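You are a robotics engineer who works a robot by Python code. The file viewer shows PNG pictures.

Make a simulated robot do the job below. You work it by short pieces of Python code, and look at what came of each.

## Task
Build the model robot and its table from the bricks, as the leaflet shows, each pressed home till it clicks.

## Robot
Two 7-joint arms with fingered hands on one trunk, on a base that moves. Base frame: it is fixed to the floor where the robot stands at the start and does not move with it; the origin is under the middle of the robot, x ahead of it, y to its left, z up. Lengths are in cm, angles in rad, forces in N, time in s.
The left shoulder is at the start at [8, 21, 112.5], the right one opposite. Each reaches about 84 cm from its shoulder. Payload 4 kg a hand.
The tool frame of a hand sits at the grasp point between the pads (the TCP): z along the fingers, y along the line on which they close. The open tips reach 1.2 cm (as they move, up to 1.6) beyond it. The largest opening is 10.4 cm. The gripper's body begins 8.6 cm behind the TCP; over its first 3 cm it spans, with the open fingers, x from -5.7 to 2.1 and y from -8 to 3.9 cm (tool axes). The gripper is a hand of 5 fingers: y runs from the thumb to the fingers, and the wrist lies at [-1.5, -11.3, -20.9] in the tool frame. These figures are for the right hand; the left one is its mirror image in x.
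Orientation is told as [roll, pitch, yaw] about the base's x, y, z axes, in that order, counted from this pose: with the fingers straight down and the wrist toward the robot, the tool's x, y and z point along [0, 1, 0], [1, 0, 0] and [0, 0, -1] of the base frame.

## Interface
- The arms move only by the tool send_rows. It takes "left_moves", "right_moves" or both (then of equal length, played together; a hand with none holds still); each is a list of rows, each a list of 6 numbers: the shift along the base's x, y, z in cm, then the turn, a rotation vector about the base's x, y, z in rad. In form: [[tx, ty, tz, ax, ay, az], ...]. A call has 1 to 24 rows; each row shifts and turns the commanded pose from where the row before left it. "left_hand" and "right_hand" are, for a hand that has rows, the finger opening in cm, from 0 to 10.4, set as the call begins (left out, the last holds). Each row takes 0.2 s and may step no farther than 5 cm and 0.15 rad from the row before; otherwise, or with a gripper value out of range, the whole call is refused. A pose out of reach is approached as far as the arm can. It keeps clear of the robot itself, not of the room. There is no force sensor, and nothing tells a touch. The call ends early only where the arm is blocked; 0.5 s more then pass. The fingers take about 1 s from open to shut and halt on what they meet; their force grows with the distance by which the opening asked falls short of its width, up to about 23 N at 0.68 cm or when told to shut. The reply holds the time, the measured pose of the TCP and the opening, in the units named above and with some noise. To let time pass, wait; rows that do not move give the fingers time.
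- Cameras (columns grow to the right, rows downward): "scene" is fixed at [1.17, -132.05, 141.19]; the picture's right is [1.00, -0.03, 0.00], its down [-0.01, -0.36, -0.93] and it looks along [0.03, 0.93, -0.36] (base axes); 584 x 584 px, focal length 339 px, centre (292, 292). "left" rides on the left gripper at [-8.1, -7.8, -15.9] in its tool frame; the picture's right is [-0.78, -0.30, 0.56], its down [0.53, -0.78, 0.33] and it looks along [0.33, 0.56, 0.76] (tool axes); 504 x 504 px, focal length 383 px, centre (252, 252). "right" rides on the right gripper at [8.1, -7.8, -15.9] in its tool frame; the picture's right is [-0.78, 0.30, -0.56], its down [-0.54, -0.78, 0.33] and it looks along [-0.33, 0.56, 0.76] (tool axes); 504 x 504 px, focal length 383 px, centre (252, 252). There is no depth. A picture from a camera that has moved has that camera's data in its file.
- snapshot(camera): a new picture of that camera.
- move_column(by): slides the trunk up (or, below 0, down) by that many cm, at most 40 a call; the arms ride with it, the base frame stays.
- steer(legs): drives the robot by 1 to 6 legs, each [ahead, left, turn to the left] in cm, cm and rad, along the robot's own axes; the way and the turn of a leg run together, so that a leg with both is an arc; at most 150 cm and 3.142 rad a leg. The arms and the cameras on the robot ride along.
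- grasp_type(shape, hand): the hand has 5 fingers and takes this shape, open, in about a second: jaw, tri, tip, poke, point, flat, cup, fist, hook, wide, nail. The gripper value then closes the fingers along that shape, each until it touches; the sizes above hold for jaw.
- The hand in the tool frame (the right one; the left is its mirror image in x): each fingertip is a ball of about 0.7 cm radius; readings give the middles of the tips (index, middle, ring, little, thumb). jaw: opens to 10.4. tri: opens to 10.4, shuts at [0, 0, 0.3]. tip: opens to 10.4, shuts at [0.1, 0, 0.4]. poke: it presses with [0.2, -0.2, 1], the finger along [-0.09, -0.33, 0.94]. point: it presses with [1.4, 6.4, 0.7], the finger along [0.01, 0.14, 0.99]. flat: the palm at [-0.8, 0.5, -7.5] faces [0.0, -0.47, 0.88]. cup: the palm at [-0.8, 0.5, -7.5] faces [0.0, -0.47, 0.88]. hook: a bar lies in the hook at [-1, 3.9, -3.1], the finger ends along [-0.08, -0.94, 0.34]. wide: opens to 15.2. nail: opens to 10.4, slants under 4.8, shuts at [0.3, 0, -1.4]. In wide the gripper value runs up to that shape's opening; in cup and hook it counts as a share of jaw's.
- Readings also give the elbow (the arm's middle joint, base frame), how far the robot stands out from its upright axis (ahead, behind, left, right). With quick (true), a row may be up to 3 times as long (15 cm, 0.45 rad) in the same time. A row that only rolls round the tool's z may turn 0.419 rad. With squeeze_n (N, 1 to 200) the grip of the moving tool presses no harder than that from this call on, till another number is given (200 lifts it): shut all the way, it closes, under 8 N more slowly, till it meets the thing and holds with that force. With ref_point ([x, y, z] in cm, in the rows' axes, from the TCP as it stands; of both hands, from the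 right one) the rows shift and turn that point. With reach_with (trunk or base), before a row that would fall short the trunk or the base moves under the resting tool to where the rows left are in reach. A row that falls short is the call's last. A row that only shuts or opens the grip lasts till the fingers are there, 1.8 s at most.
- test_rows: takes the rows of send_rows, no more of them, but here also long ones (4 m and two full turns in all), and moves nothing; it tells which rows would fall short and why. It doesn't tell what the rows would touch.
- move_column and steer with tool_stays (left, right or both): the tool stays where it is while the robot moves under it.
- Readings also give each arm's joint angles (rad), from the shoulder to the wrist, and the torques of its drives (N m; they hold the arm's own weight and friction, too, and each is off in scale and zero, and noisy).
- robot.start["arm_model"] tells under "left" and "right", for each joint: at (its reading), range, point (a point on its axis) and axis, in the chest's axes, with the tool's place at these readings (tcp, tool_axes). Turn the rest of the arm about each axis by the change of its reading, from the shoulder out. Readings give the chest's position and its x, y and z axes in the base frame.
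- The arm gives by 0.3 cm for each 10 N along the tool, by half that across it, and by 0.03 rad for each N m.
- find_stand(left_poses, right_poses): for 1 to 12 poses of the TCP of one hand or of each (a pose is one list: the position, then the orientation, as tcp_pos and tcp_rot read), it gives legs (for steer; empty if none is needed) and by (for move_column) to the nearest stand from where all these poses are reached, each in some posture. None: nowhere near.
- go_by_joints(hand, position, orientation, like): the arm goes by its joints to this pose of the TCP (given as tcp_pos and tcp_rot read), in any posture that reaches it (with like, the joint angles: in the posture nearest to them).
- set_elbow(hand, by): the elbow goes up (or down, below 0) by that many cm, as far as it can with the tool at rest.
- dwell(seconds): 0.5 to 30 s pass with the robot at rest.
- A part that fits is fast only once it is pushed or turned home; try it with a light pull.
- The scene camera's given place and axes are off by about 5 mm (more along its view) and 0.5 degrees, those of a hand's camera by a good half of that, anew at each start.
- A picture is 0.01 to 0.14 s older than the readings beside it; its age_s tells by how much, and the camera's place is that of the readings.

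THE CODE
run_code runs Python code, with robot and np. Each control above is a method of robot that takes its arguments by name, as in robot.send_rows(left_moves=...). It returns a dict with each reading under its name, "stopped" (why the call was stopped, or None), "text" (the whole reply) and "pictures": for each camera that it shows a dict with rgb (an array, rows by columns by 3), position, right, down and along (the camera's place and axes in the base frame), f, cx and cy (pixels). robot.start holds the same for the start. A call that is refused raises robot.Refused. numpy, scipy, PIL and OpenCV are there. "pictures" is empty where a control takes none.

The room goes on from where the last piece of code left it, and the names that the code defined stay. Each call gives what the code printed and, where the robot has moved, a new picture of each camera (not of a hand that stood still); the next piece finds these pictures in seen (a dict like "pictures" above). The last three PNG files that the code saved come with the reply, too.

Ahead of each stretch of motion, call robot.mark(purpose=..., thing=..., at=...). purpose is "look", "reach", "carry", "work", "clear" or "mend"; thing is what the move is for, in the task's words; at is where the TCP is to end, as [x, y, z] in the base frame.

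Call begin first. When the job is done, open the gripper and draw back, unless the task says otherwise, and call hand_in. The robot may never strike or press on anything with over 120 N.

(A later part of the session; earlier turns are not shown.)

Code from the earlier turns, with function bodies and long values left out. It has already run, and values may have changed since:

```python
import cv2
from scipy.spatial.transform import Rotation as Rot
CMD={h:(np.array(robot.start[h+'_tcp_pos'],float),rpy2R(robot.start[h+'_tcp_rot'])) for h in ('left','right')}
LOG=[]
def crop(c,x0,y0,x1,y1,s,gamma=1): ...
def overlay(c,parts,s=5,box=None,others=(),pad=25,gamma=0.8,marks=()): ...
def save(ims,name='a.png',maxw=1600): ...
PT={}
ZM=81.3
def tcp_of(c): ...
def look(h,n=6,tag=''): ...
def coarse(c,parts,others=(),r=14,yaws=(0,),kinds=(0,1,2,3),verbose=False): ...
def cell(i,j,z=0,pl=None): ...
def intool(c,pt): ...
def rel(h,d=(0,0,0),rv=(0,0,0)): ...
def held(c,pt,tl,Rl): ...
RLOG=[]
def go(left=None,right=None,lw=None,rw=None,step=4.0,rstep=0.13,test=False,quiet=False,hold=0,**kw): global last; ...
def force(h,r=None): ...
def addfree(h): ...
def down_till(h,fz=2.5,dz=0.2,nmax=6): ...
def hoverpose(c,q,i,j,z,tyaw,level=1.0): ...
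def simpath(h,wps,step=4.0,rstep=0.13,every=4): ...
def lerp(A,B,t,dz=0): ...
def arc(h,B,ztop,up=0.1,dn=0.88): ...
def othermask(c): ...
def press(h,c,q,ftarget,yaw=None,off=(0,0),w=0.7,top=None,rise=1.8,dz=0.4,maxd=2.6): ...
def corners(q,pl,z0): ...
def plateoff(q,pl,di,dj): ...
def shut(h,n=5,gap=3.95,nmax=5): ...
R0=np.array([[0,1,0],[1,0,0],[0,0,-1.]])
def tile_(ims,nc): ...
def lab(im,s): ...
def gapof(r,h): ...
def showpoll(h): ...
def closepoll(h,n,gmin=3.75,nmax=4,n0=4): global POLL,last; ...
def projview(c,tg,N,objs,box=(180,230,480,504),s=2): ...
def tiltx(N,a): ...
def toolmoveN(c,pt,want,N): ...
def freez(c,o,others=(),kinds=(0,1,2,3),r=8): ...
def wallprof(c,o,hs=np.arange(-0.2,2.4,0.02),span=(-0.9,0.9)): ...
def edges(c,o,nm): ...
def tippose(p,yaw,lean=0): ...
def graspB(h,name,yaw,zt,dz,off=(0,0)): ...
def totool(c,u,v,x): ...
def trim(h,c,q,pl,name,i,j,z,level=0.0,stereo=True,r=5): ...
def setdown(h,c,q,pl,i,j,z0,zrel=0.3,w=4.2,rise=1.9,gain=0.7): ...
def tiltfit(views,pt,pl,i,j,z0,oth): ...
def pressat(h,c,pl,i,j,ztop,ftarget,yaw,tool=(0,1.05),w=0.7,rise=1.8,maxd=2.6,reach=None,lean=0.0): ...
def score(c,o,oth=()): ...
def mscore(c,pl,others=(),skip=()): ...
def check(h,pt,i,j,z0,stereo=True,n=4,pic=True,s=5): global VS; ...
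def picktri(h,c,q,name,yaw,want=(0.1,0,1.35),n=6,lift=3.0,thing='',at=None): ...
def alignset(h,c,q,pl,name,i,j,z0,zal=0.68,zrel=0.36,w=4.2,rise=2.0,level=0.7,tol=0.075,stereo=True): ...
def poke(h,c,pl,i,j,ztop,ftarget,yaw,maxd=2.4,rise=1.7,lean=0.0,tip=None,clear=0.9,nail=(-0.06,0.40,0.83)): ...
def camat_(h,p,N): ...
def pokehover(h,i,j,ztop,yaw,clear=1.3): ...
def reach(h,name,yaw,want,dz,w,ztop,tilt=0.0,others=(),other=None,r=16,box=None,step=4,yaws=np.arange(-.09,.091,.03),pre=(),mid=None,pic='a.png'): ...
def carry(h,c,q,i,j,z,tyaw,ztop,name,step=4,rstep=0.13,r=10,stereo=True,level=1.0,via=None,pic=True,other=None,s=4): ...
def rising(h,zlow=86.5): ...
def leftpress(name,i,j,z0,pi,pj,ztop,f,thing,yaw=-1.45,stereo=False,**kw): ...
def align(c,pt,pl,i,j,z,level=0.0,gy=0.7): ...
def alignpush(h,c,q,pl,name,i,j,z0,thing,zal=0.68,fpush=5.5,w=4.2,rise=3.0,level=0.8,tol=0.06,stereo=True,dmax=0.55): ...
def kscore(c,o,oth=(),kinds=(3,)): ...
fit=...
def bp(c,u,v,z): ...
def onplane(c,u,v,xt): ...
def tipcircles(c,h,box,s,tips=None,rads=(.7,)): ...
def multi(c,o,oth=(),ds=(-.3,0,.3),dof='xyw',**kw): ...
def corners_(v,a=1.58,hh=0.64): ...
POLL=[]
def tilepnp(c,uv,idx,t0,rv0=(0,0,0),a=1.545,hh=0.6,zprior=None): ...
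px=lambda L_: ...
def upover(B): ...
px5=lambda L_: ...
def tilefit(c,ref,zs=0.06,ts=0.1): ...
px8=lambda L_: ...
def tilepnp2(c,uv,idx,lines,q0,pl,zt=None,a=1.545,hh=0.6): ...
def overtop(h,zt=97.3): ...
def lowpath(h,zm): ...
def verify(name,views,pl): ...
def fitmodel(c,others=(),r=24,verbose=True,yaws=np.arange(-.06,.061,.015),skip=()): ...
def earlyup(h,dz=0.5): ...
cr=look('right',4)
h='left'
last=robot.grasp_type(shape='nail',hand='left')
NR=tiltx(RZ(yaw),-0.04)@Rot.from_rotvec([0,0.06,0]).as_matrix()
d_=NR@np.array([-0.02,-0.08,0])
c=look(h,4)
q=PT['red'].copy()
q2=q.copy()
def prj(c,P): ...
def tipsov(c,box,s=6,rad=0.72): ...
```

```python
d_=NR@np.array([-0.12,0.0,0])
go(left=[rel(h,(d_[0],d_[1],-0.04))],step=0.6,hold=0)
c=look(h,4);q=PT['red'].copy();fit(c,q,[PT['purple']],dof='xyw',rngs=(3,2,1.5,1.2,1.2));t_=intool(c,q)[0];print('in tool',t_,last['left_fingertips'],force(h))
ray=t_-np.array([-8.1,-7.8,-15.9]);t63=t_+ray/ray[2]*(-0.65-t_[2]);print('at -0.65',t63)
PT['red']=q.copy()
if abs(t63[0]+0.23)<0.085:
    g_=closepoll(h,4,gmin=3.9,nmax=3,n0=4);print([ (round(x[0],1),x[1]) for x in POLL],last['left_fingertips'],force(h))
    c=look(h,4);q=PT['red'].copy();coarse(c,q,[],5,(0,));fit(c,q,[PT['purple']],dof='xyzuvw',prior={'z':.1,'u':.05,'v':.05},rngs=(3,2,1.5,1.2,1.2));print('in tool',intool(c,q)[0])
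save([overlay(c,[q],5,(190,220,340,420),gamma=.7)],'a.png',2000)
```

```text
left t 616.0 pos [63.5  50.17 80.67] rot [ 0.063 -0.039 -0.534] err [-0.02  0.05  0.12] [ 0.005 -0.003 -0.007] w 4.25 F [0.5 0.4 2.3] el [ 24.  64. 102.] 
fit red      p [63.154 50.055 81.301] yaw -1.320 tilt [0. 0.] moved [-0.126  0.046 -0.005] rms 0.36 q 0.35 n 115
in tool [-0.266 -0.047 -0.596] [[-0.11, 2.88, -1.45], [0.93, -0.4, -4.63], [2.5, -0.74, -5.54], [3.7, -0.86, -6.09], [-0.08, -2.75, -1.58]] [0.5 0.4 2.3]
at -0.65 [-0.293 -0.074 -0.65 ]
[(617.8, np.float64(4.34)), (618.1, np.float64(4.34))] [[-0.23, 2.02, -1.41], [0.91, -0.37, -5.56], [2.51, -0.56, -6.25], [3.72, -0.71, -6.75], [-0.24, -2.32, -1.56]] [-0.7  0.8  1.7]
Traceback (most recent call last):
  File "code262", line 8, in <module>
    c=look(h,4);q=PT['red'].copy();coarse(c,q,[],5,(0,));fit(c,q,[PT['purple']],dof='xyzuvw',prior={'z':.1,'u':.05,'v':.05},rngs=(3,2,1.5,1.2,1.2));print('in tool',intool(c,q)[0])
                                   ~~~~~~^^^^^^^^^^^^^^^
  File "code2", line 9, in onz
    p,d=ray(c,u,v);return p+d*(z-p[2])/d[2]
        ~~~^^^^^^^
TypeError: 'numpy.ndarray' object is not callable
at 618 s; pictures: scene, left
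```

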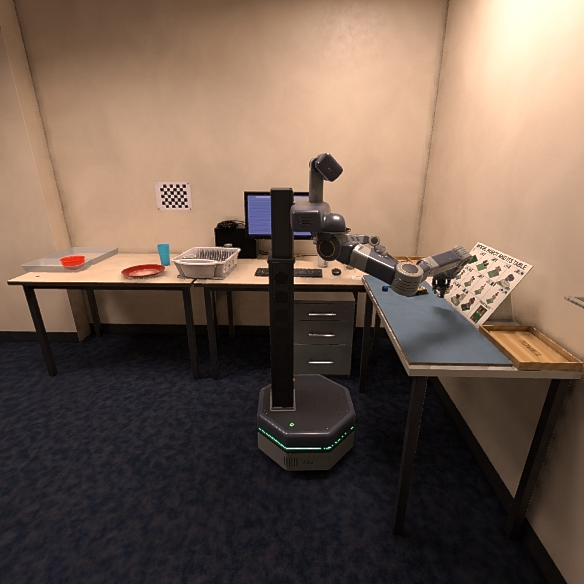

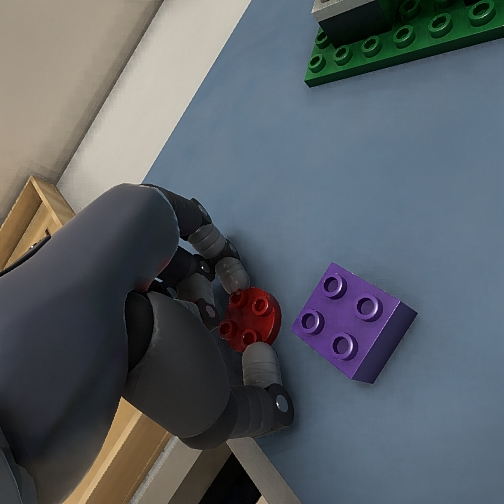

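```python
import types,dis
def globs(f):
    out=set()
    def rec(co):
        for ins in dis.get_instructions(co):
            if ins.opname=='LOAD_GLOBAL': out.add(ins.argval)
        for k_ in co.co_consts:
            if isinstance(k_,types.CodeType): rec(k_)
    rec(f.__code__);return out
for nm in ['ray','prj','tipsov','NR','t_','a_','d_','g_','k_','r_','o','B','yr','yaw','v','f','nm','it','z','u','globs','hh','sc','q2','r']:
    us=[k2_ for k2_,f_ in list(globals().items()) if isinstance(f_,types.FunctionType) and f_.__globals__ is globals() and nm in globs(f_)]
    if us: print(nm,us)
def ray(c,u,v):
    d=np.array(c['along'])+np.array(c['right'])*(u-c['cx'])/c['f']+np.array(c['down'])*(v-c['cy'])/c['f'];return np.array(c['position'],float),d/np.linalg.norm(d)
c=look(h,4);q=PT['red'].copy();coarse(c,q,[],5,(0,));fit(c,q,[PT['purple']],dof='xyzuvw',prior={'z':.1,'u':.05,'v':.05},rngs=(3,2,1.5,1.2,1.2));print('in tool',intool(c,q)[0])
save([overlay(c,[q],5,(190,220,340,420),gamma=.7)],'a.png',2000)
```

```text
ray ['onz', 'tri', 'onleaf', 'leafres']
prj ['tipsov']
fit red      p [63.094 50.108 81.297] yaw -1.309 tilt [-0.006  0.002] moved [-0.033  0.017 -0.004 -0.002 -0.006  0.011] rms 0.32 q 0.36 n 80
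in tool [-0.278 -0.138 -0.751]
at 618 s; pictures: a.png
```

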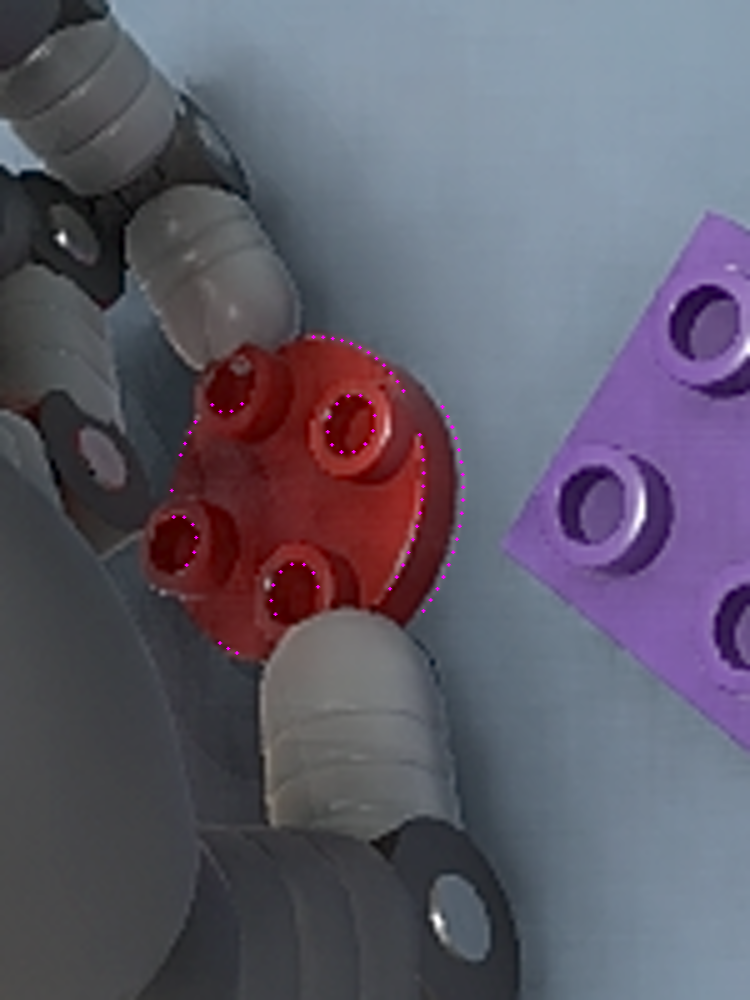

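```python
PT['red']=q.copy();ref=intool(c,q)
robot.mark(purpose='carry',thing='red round plate',at=[float(v) for v in cell(2.5,0.5,2.3)])
go(left=[rel(h,(0,0,1.3))],step=0.7,hold=0)
c=look(h,4);q=held(c,PT['red'],*ref);coarse(c,q,[],5,(0,));fit(c,q,[PT['purple']],dof='xyzuvw',prior={'z':.1,'u':.05,'v':.05},rngs=(3,2,1.5,1.2,1.2));print('in tool',intool(c,q)[0],last['left_fingertips'])
save([overlay(c,[q],5,(190,220,340,420),gamma=.7)],'a.png',2000)
```

```text
left t 618.9 pos [63.36 50.21 81.6 ] rot [ 0.059 -0.039 -0.534] err [-0.16  0.09 -0.25] [ 0.001 -0.001 -0.007] w 2.7 F [-0.5  0.1  1.2] el [ 24.  64. 103.] 
fit red      p [63.026 50.001 82.61 ] yaw -1.306 tilt [-0.013  0.002] moved [ 0.002 -0.004 -0.     0.001 -0.006  0.002] rms 0.28 q 0.42 n 75
in tool [-0.278 -0.13  -0.75 ] [[-0.16, 1.92, -1.27], [0.91, -0.37, -5.56], [2.51, -0.56, -6.25], [3.72, -0.71, -6.75], [-0.24, -2.32, -1.56]]
at 619 s; pictures: scene, left, a.png
```

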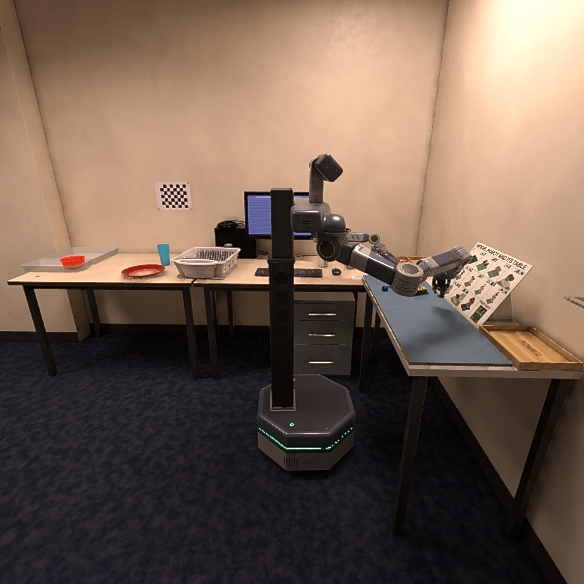

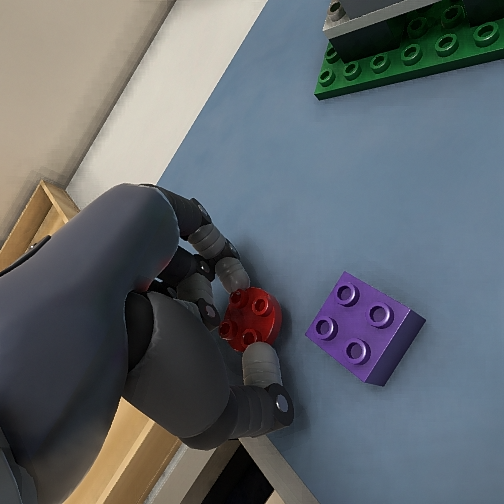

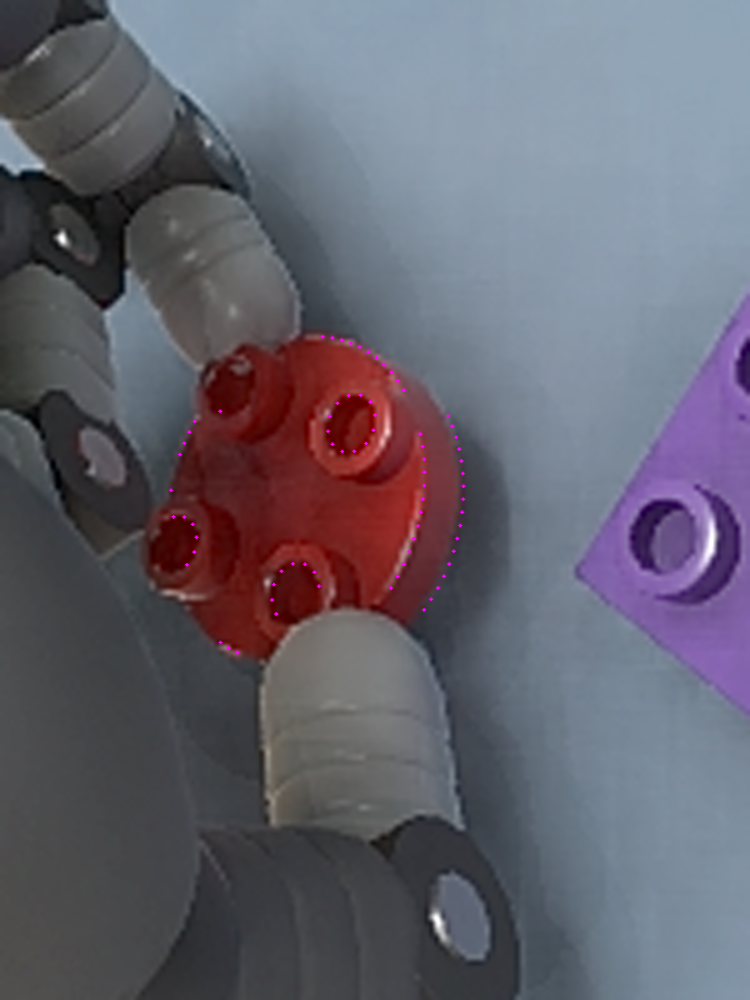

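```python
PT['red']=q.copy()
def around(B):
    A=CMD[h];pts=[(63.0,50.0,85.0),(57.5,46,86.3),(51.8,39,86.6),(50,31,86.6),(51.5,24,86.6),(57,20.2,86.6),(62.5,20.5,86.3)]
    out=[]
    for n_,p_ in enumerate(pts):
        w=lerp(A,B,n_/len(pts));out.append((np.array(p_,float),w[1]))
    return out+[B]
Bt=hoverpose(c,q,2.5,0.5,2.56+1.25,-0.455);print(Bt[0],Rot.from_matrix(Bt[1]@R0.T).as_euler('xyz'))
go(left=around(Bt),step=3,test=True)
```

```text
[65.826 21.501 84.891] [ 0.057 -0.027 -0.465]
22 every row is in reach
left fingertips at the last pose, as now bent (base frame): [[67.2, 20.4, 86.1], [65.4, 22.3, 90.3], [65.9, 23.8, 91.1], [66.3, 24.9, 91.6], [63.4, 22.4, 86.2]]
at 619 s; pictures: scene
```

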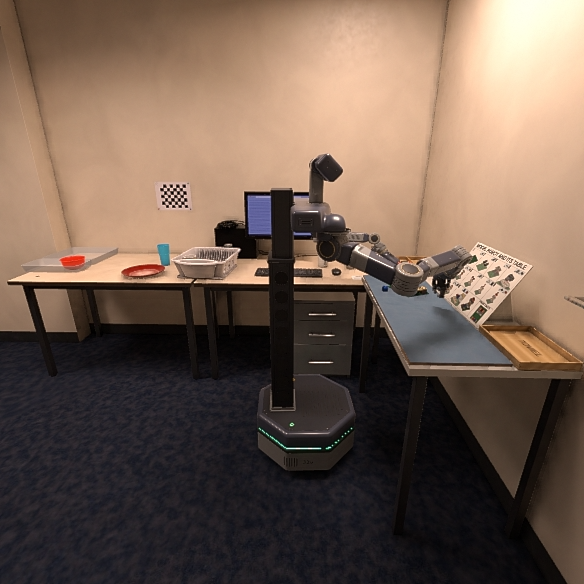

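```python
c,q,pl,k=carry(h,c,q,2.5,0.5,2.56+1.25,-0.455,None,'red',step=3,via=around,s=5)
```

```text
left t 623.8 pos [65.79 21.4  84.71] rot [ 0.06  -0.027 -0.467] err [-0.04 -0.1  -0.18] [ 0.003 -0.001 -0.002] w 0.0 F [ 0.  -0.2  0.3] el [ 41.  53. 101.] 
   tips [[-0.43, 0.27, -1.26], [0.8, -0.39, -5.59], [-0.29, -0.82, -1.47]]
fit red      p [65.538 21.178 85.684] yaw -1.286 tilt [-0.002 -0.005] moved [-0.029  0.033 -0.     0.    -0.001 -0.002] rms 0.30 q 0.21 n 34
   mono   i 2.474 j 0.489 z 3.714 yaw -0.046 tilt [-0.004  0.005] in tool [-0.315 -0.201 -0.754]
fit red      p [65.474 21.164 85.776] yaw -1.288 tilt [-0.004 -0.006] moved [-0.065 -0.016  0.092  0.001 -0.002 -0.002] rms 0.31 q 0.13 n 70
   stereo i 2.433 j 0.493 z 3.806 yaw -0.048 tilt [-0.005  0.008] in tool [-0.351 -0.249 -0.85 ]
at 624 s; pictures: scene, left, a.png
```

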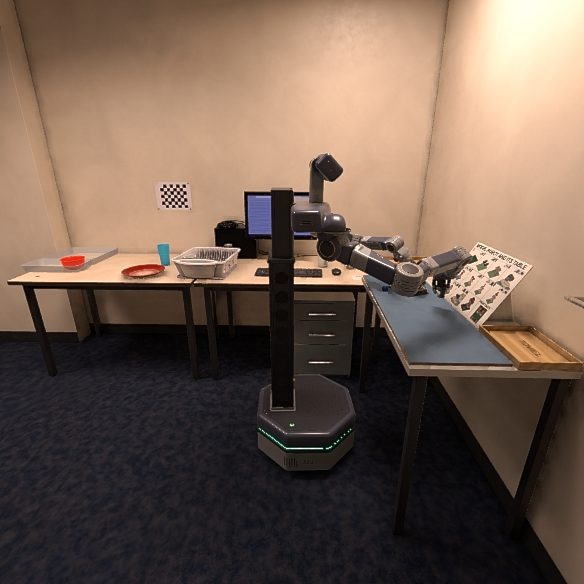

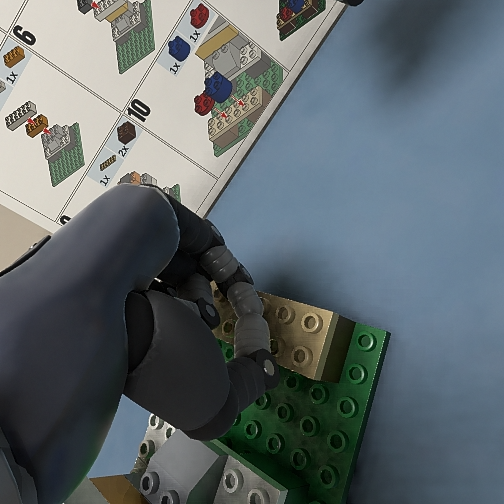

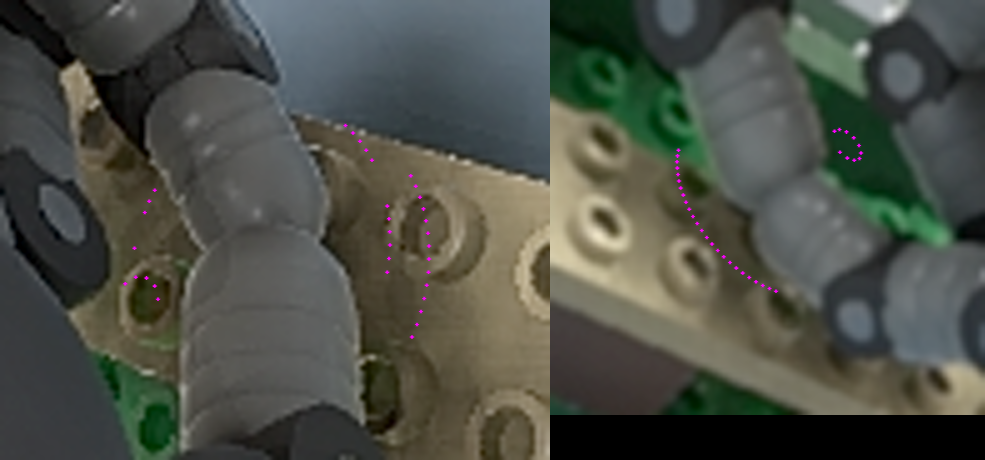

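```python
def avg(cam,n=6):
    ps=[robot.snapshot(camera=cam)['pictures'][cam] for _ in range(n)];o_=dict(ps[0]);o_['rgb']=np.mean([p_['rgb'] for p_ in ps],0).astype(np.uint8);return o_
sc=avg('scene',8)
save([crop(sc,340,220,480,340,12,gamma=.8)],'a.png',2000)
cr=look('right',4);cl=look('left',4)
save([crop(cr,0,0,504,504,2,gamma=.8)],'b.png',2000)
save([crop(sc,200,330,584,584,4,gamma=.6)],'c.png',2000)
```

```text
at 624 s; pictures: a.png, b.png, c.png
```

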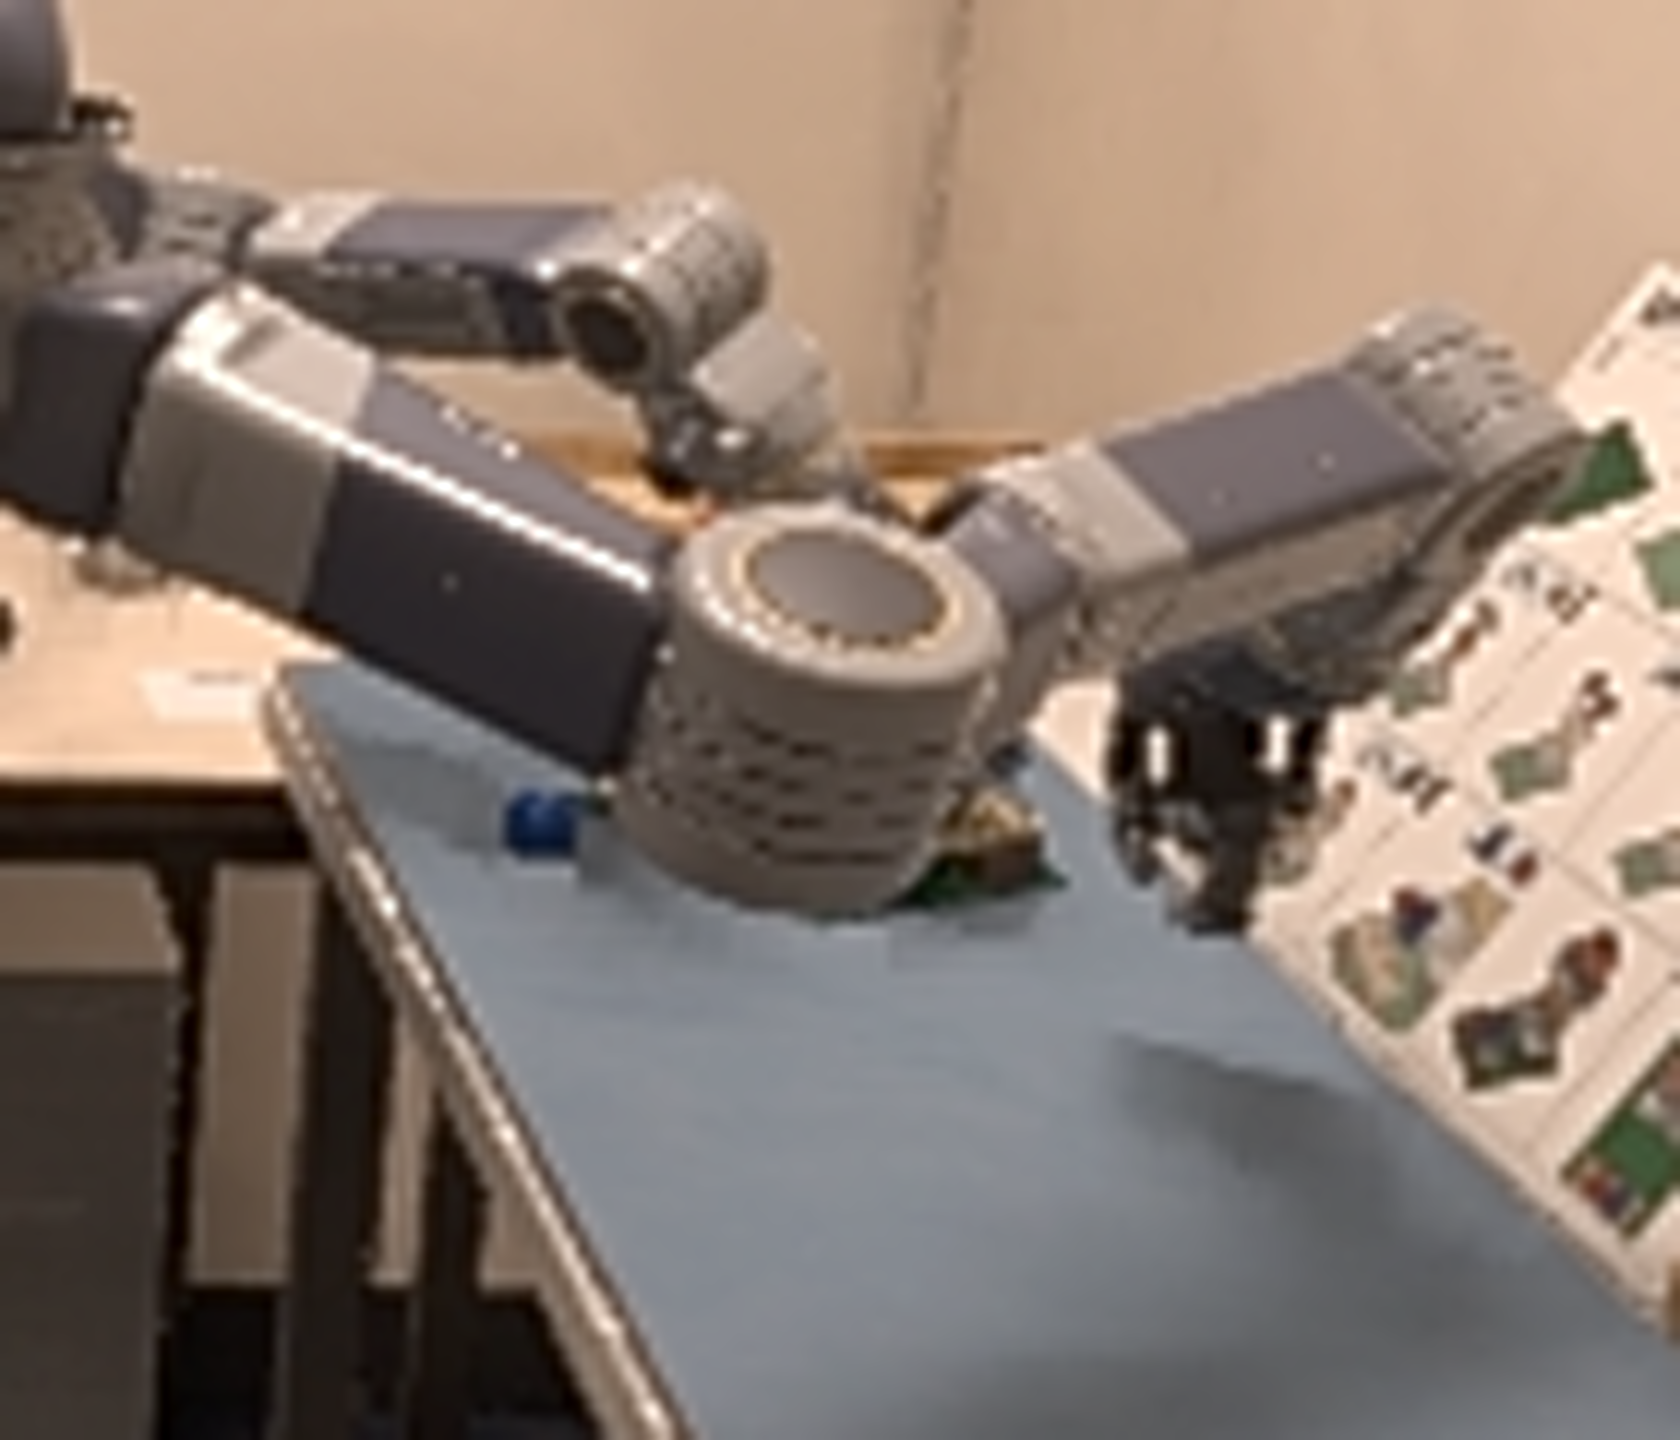

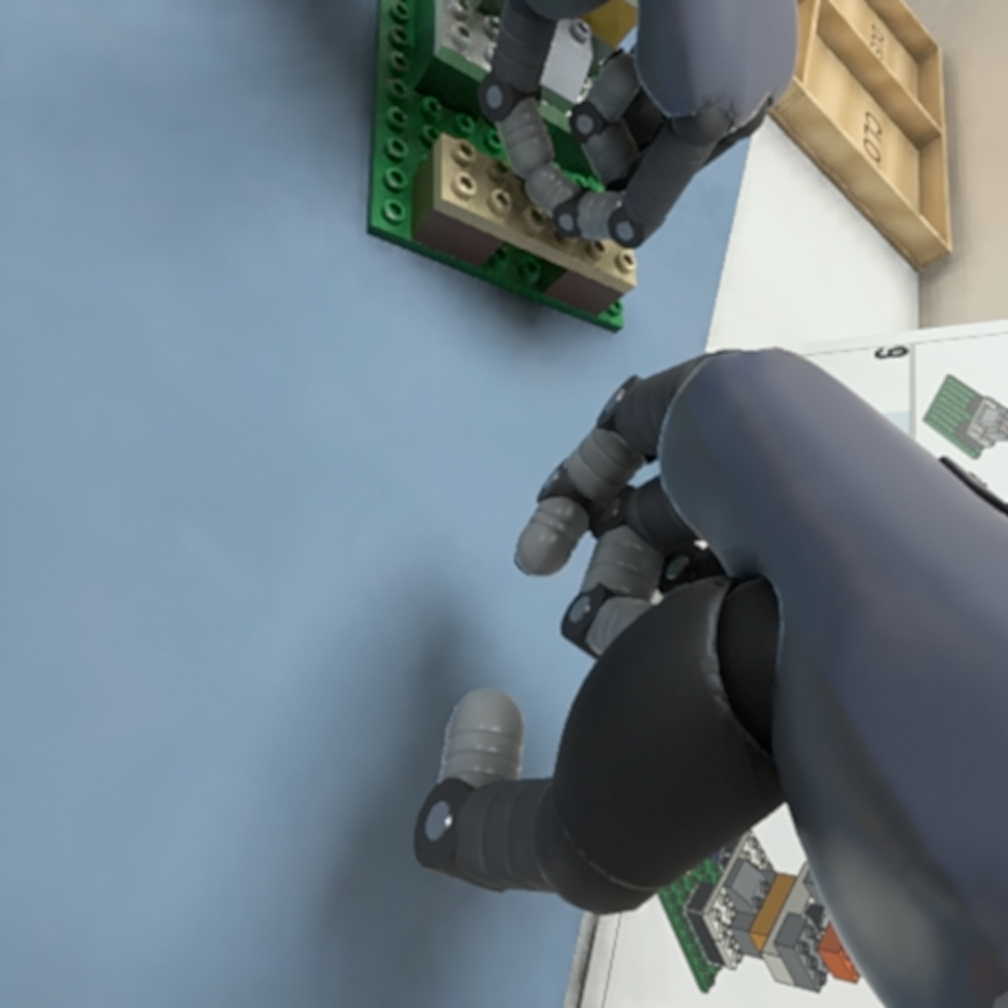

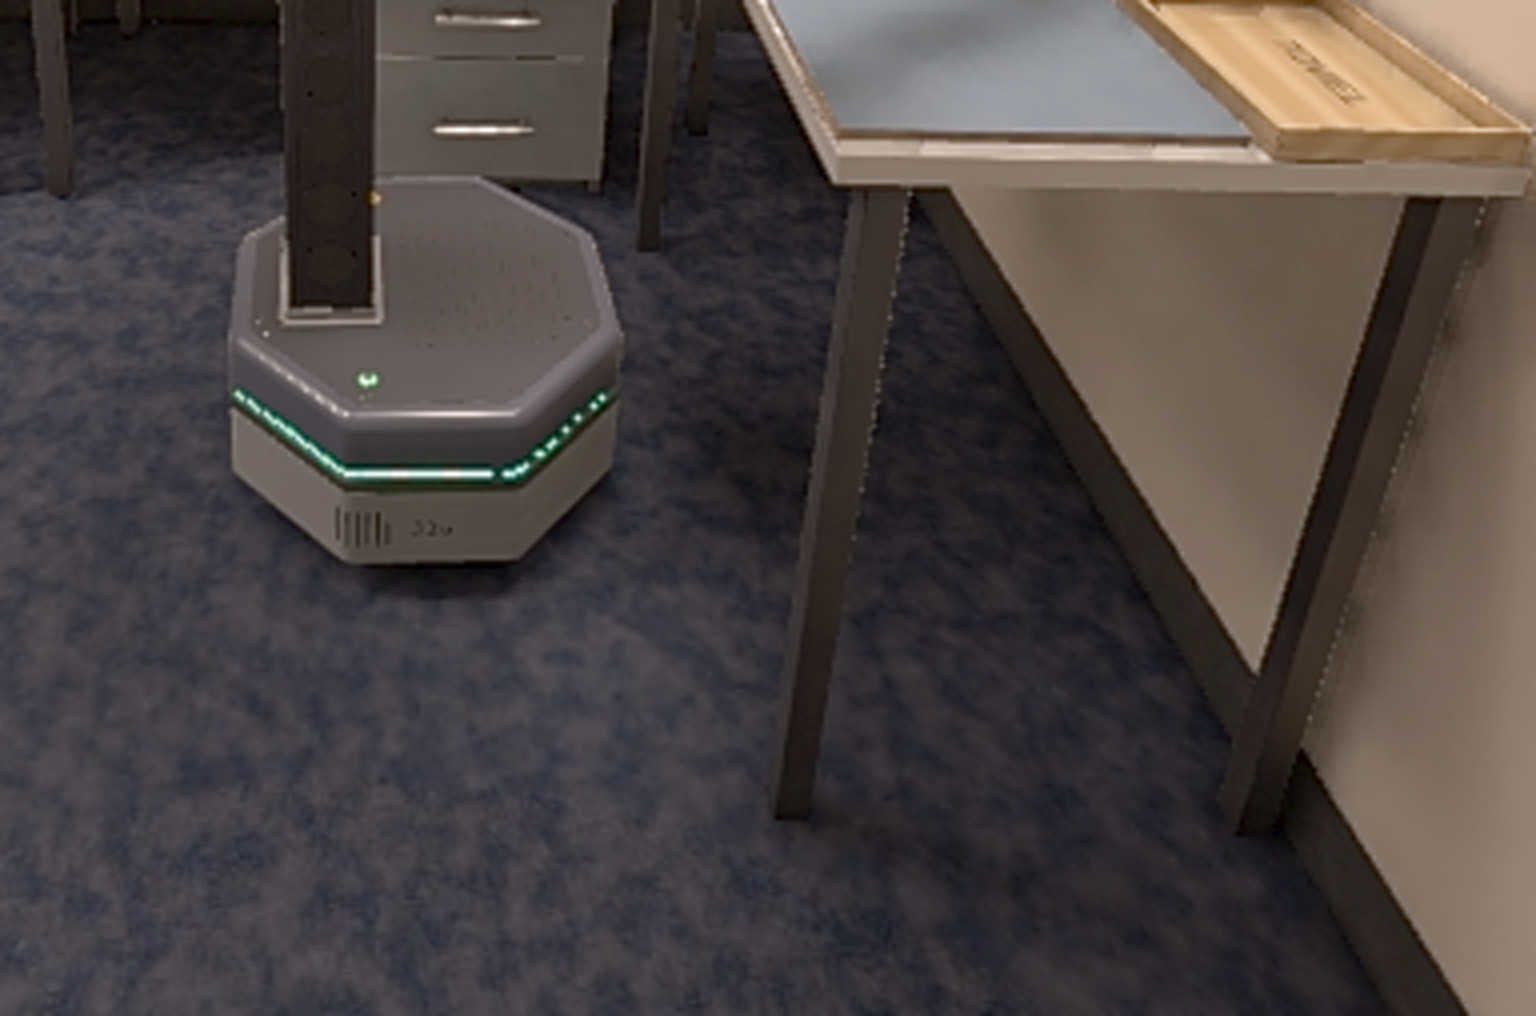

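```python
robot.mark(purpose='mend',thing='red round plate',at=[55,48.5,89.0])
A=CMD[h];Ne=NR
pts=[(64,20.8,86.6),(57,20.5,87.3),(51.5,24.5,88),(50,31,88.5),(51,40,89),(55,48.5,89)]
wp=[(np.array(p_,float),lerp(A,(A[0],Ne),(n_+1)/len(pts))[1]) for n_,p_ in enumerate(pts)]
go(left=wp,lw=4.2,step=4,hold=1,squeeze_n=200)
cl=look('left',4)
save([crop(cl,0,0,504,504,3,gamma=.75)],'a.png',2000)
```

```text
left t 626.9 pos [54.98 48.65 88.81] rot [ 0.059 -0.04  -0.536] err [-0.02  0.15 -0.19] [-0.001  0.001 -0.001] w 4.24 F [-0.8  0.4  1.1] el [ 16.  64. 104.]
at 627 s; pictures: scene, left, a.png
```

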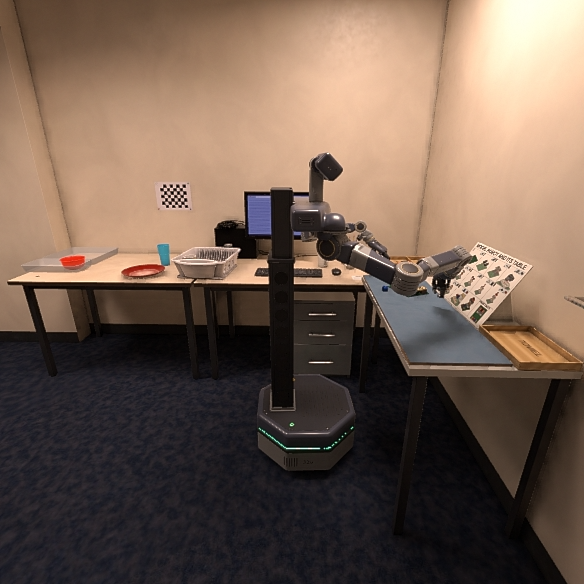

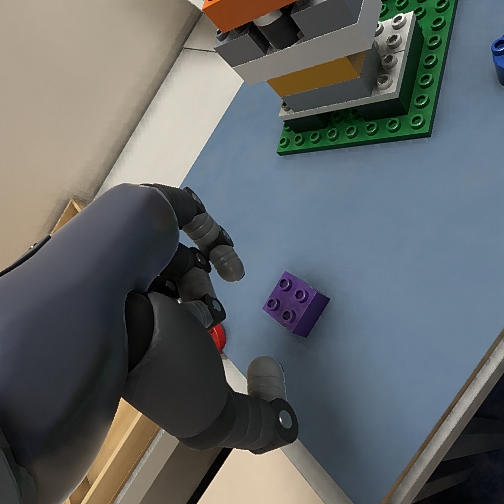

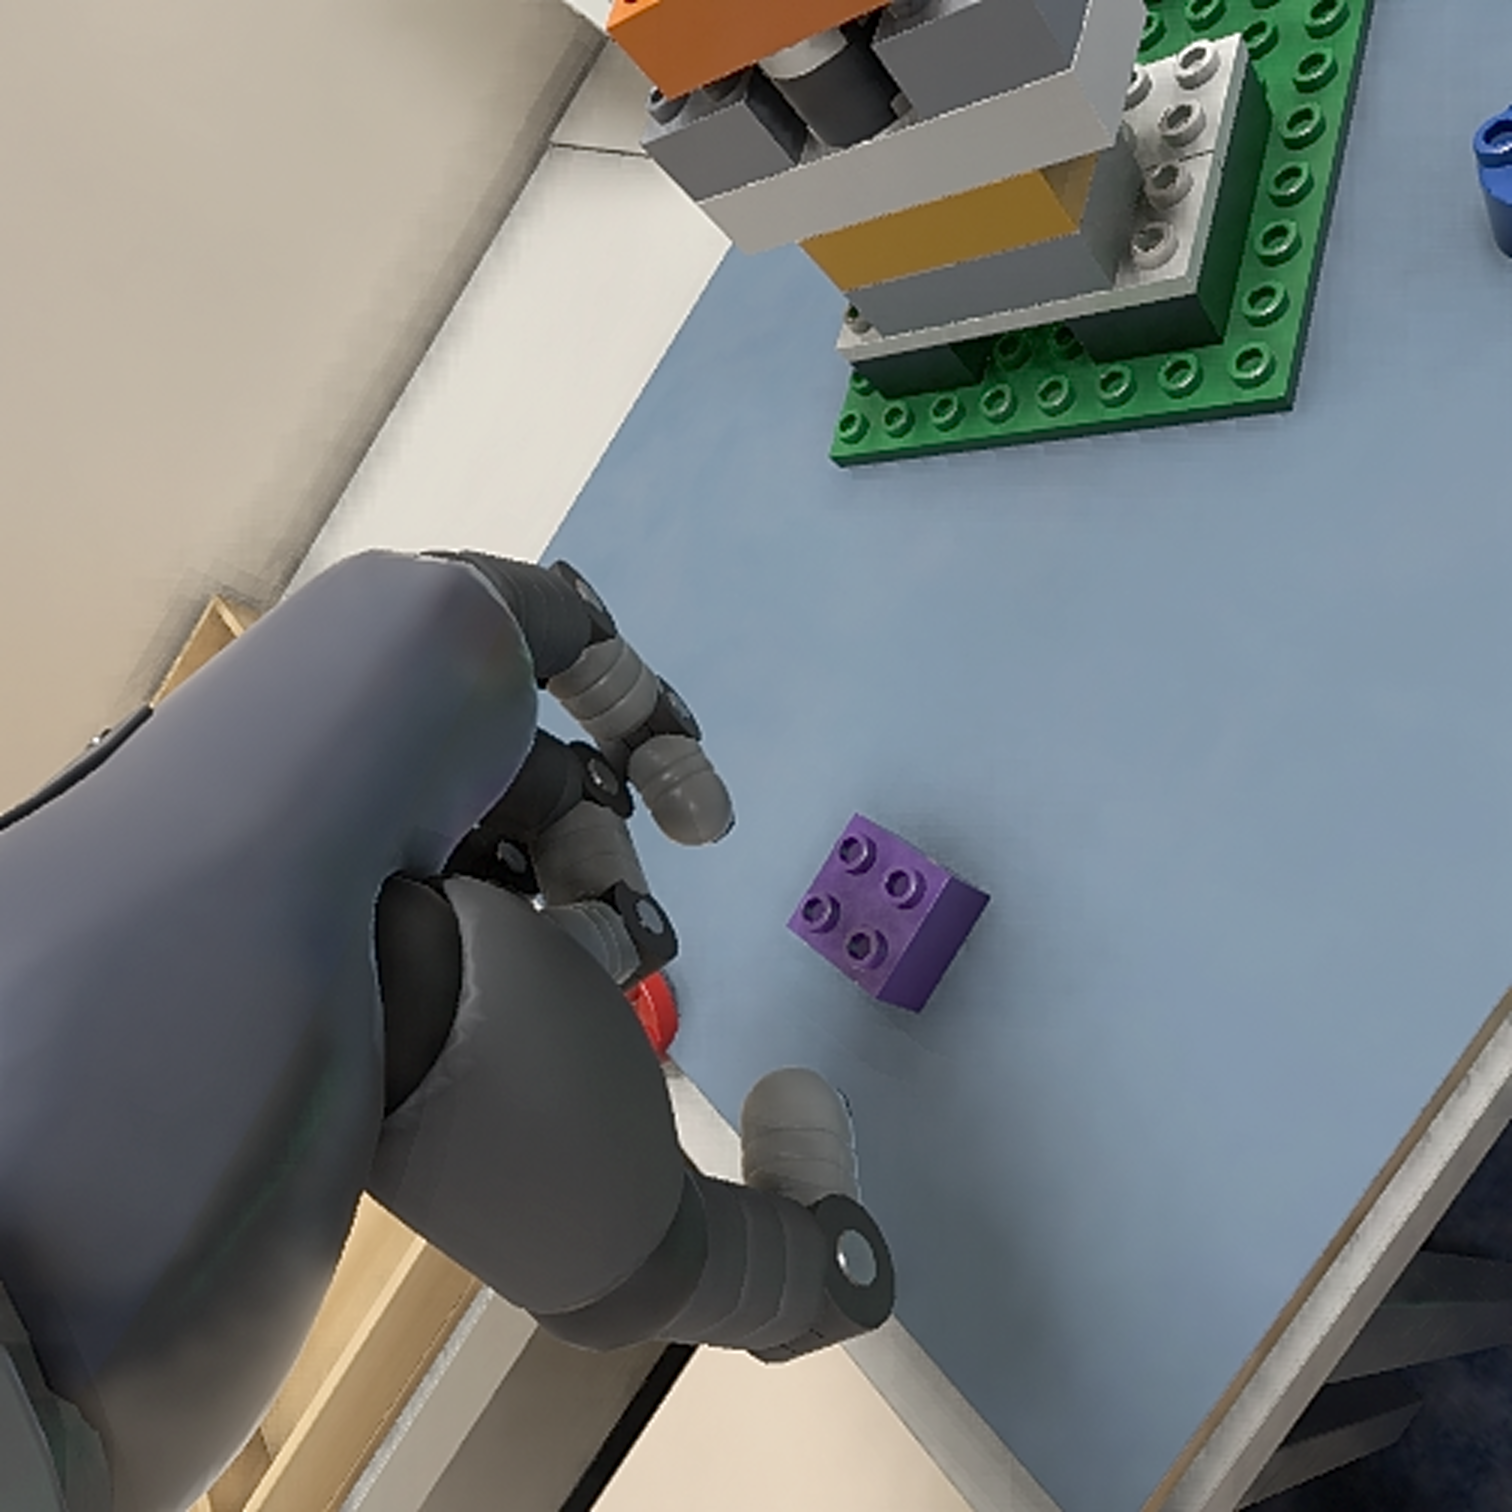

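```python
cl=look('left',10)
save([crop(cl,195,310,245,365,18,gamma=.75)],'a.png',2000)
for (u,v) in ((226,337),(222,351),(220,324),(215,338)): print(bp(cl,u,v,ZM).round(2),bp(cl,u,v,ZM+0.64).round(2))
for (u,v) in ((670/3,1060/3),(740/3,1130/3),(895/3,1315/3),(1065/3,1510/3),(850/3,1352/3),(1000/3,1510/3),(540/3,1325/3),(435/3,1510/3)): print(bp(cl,u,v,ZM).round(2),bp(cl,u,v,ZM-0.5).round(2))
```

```text
[63.12 52.93 81.3 ] [62.56 52.71 81.94]
[62.75 54.   81.3 ] [62.19 53.75 81.94]
[64.4  52.48 81.3 ] [63.8  52.27 81.94]
[64.1  53.64 81.3 ] [63.51 53.4  81.94]
[62.5  54.06 81.3 ] [62.93 54.25 80.8 ]
[59.43 54.06 81.3 ] [59.79 54.25 80.8 ]
[53.63 54.52 81.3 ] [53.87 54.72 80.8 ]
[48.99 54.79 81.3 ] [49.12 55.   80.8 ]
[54.08 55.81 81.3 ] [54.32 56.05 80.8 ]
[49.93 55.71 81.3 ] [50.09 55.94 80.8 ]
[61.83 61.69 81.3 ] [62.24 62.05 80.8 ]
[61.77 67.34 81.3 ] [62.18 67.83 80.8 ]
at 627 s; pictures: a.png
```

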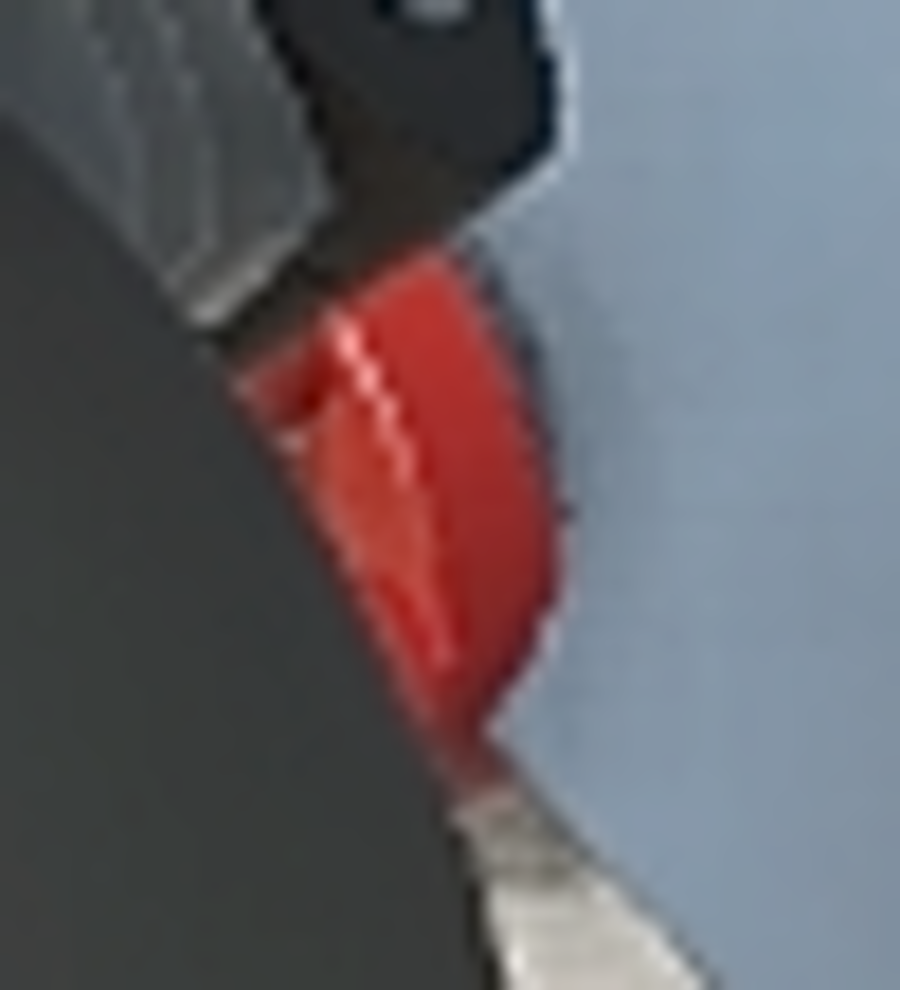

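```python
robot.mark(purpose='mend',thing='red round plate',at=[62,54.5,87.0])
go(left=[(np.array([62,54.5,87.0]),NR)],step=3.5,hold=1)
cl=look('left',8)
save([crop(cl,170,230,400,504,6,gamma=.7)],'a.png',2000)
```

```text
left t 628.1 pos [61.68 54.48 86.82] rot [ 0.059 -0.039 -0.539] err [-0.32 -0.02 -0.18] [-0.     0.001 -0.004] w 4.24 F [-0.5  0.   1.3] el [ 22.  64. 103.]
at 628 s; pictures: scene, left, a.png
```

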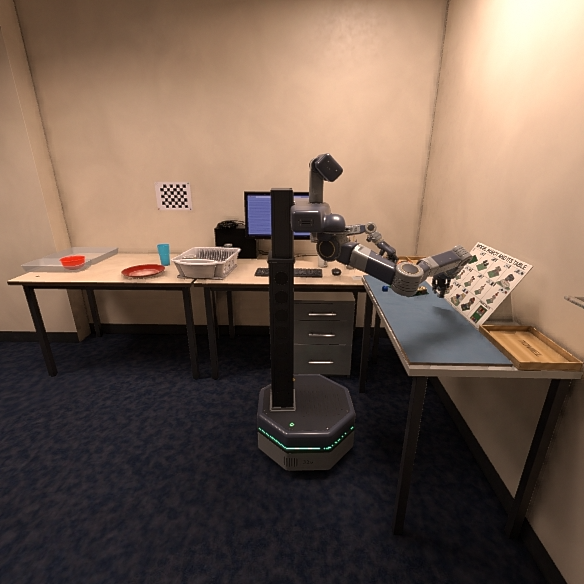

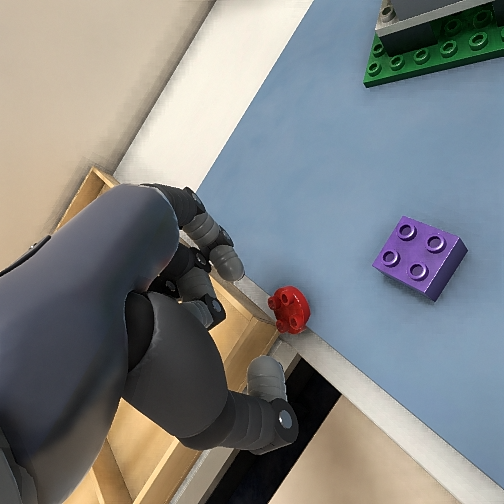

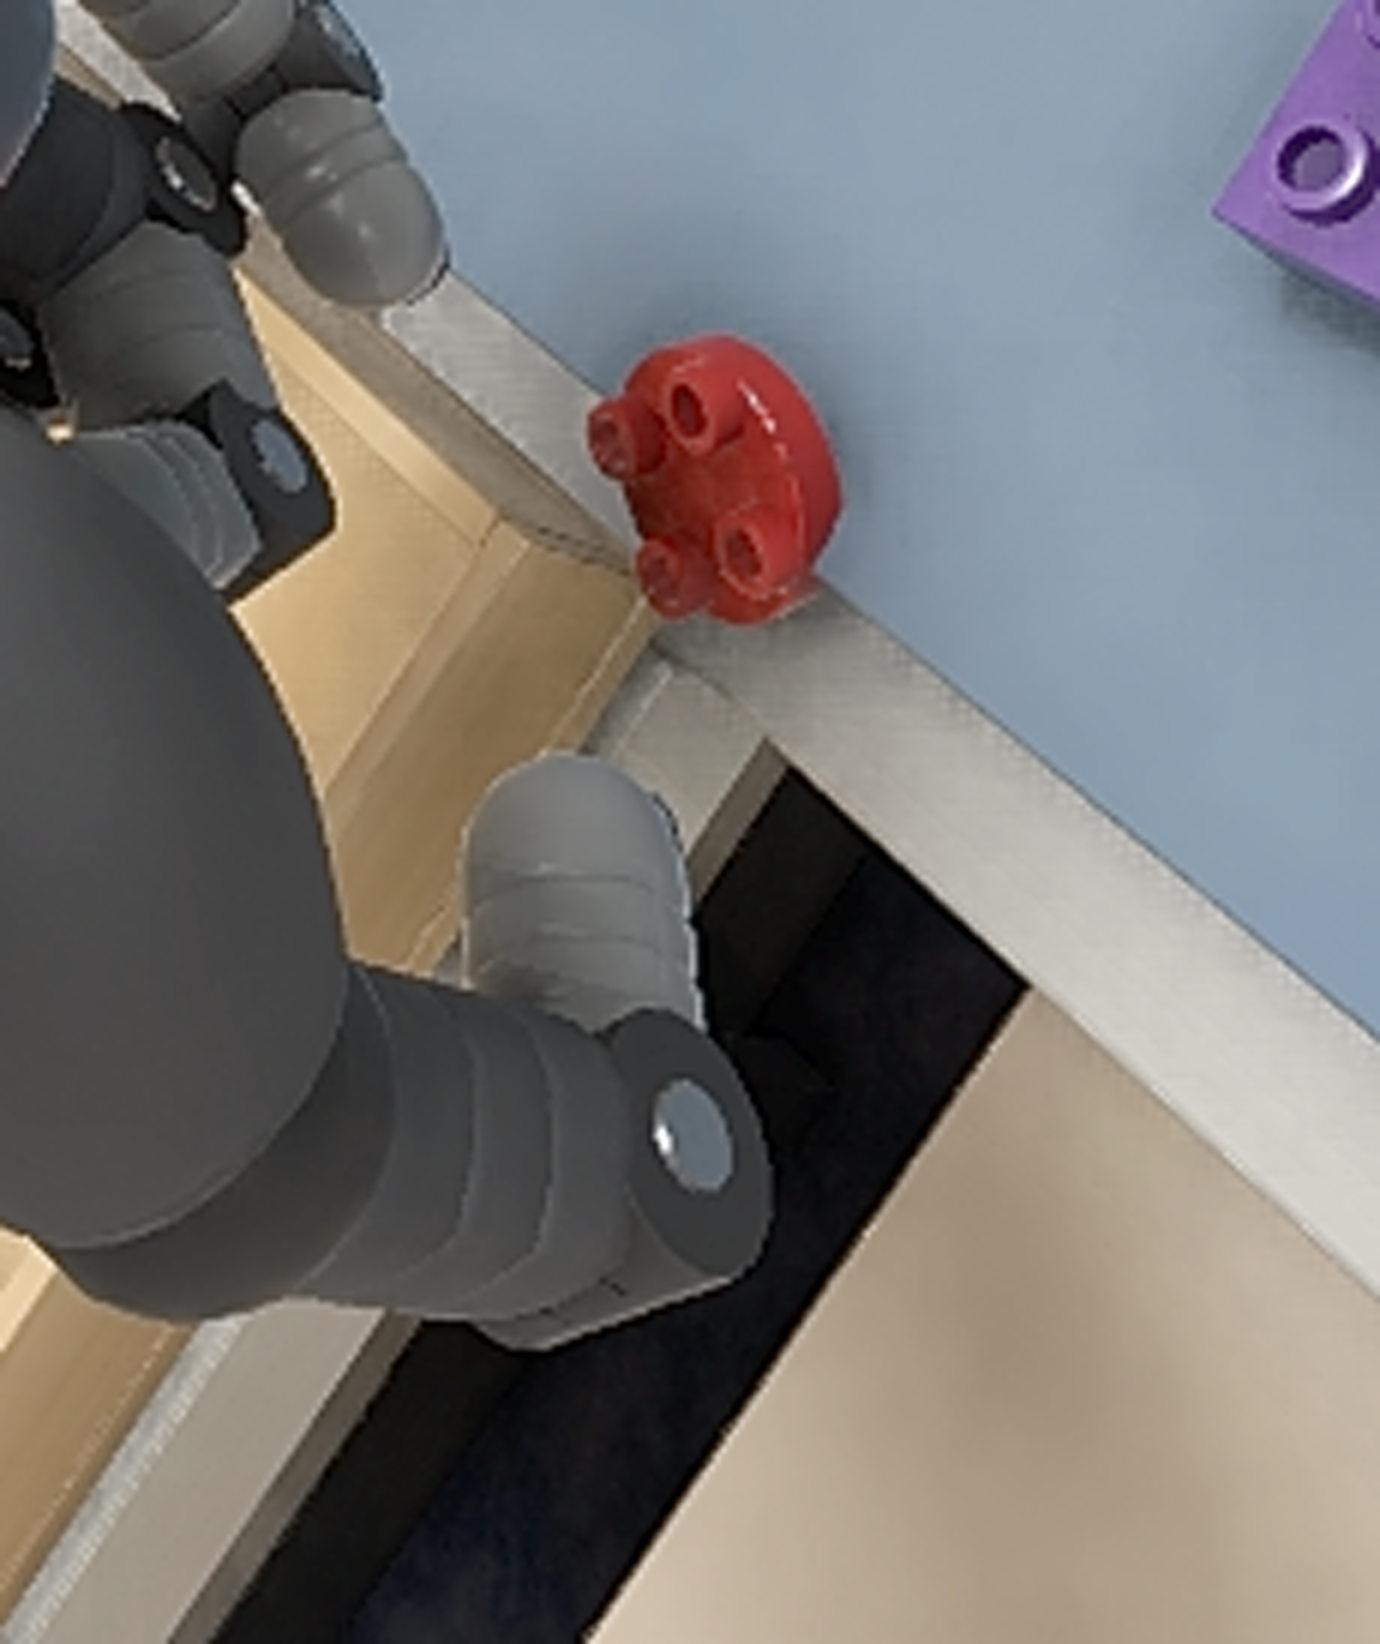

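```python
V3=cl
views=[(n_,v_) for n_,v_ in enumerate(LOG) if v_['h']=='left'][-22:]
for n_,v_ in views: print(n_,np.round(v_['position'],1))
save([crop(V3,255,275,325,365,16,gamma=.7)],'a.png',2000)
```

```text
322 [ 47.2  13.  105.5]
324 [ 47.2  13.  105.5]
325 [ 47.2  13.  105.5]
327 [ 60.8  11.1 103.4]
329 [ 60.6  11.3 103.2]
330 [ 51.5  45.7 103.3]
331 [ 51.5  45.7 103.3]
333 [51.3 46.7 97.7]
334 [51.5 46.6 96. ]
335 [51.5 46.6 96. ]
336 [51.5 46.6 96. ]
337 [51.5 46.6 96. ]
338 [51.6 46.8 96. ]
339 [51.4 46.6 96. ]
340 [51.4 46.7 95.9]
341 [51.4 46.7 95.9]
342 [51.4 46.6 97.2]
343 [ 54.4  16.9 100.4]
346 [ 54.4  16.9 100.4]
347 [ 43.   45.1 104.2]
348 [ 43.   45.1 104.2]
349 [ 49.7  50.9 102.2]
at 628 s; pictures: a.png
```

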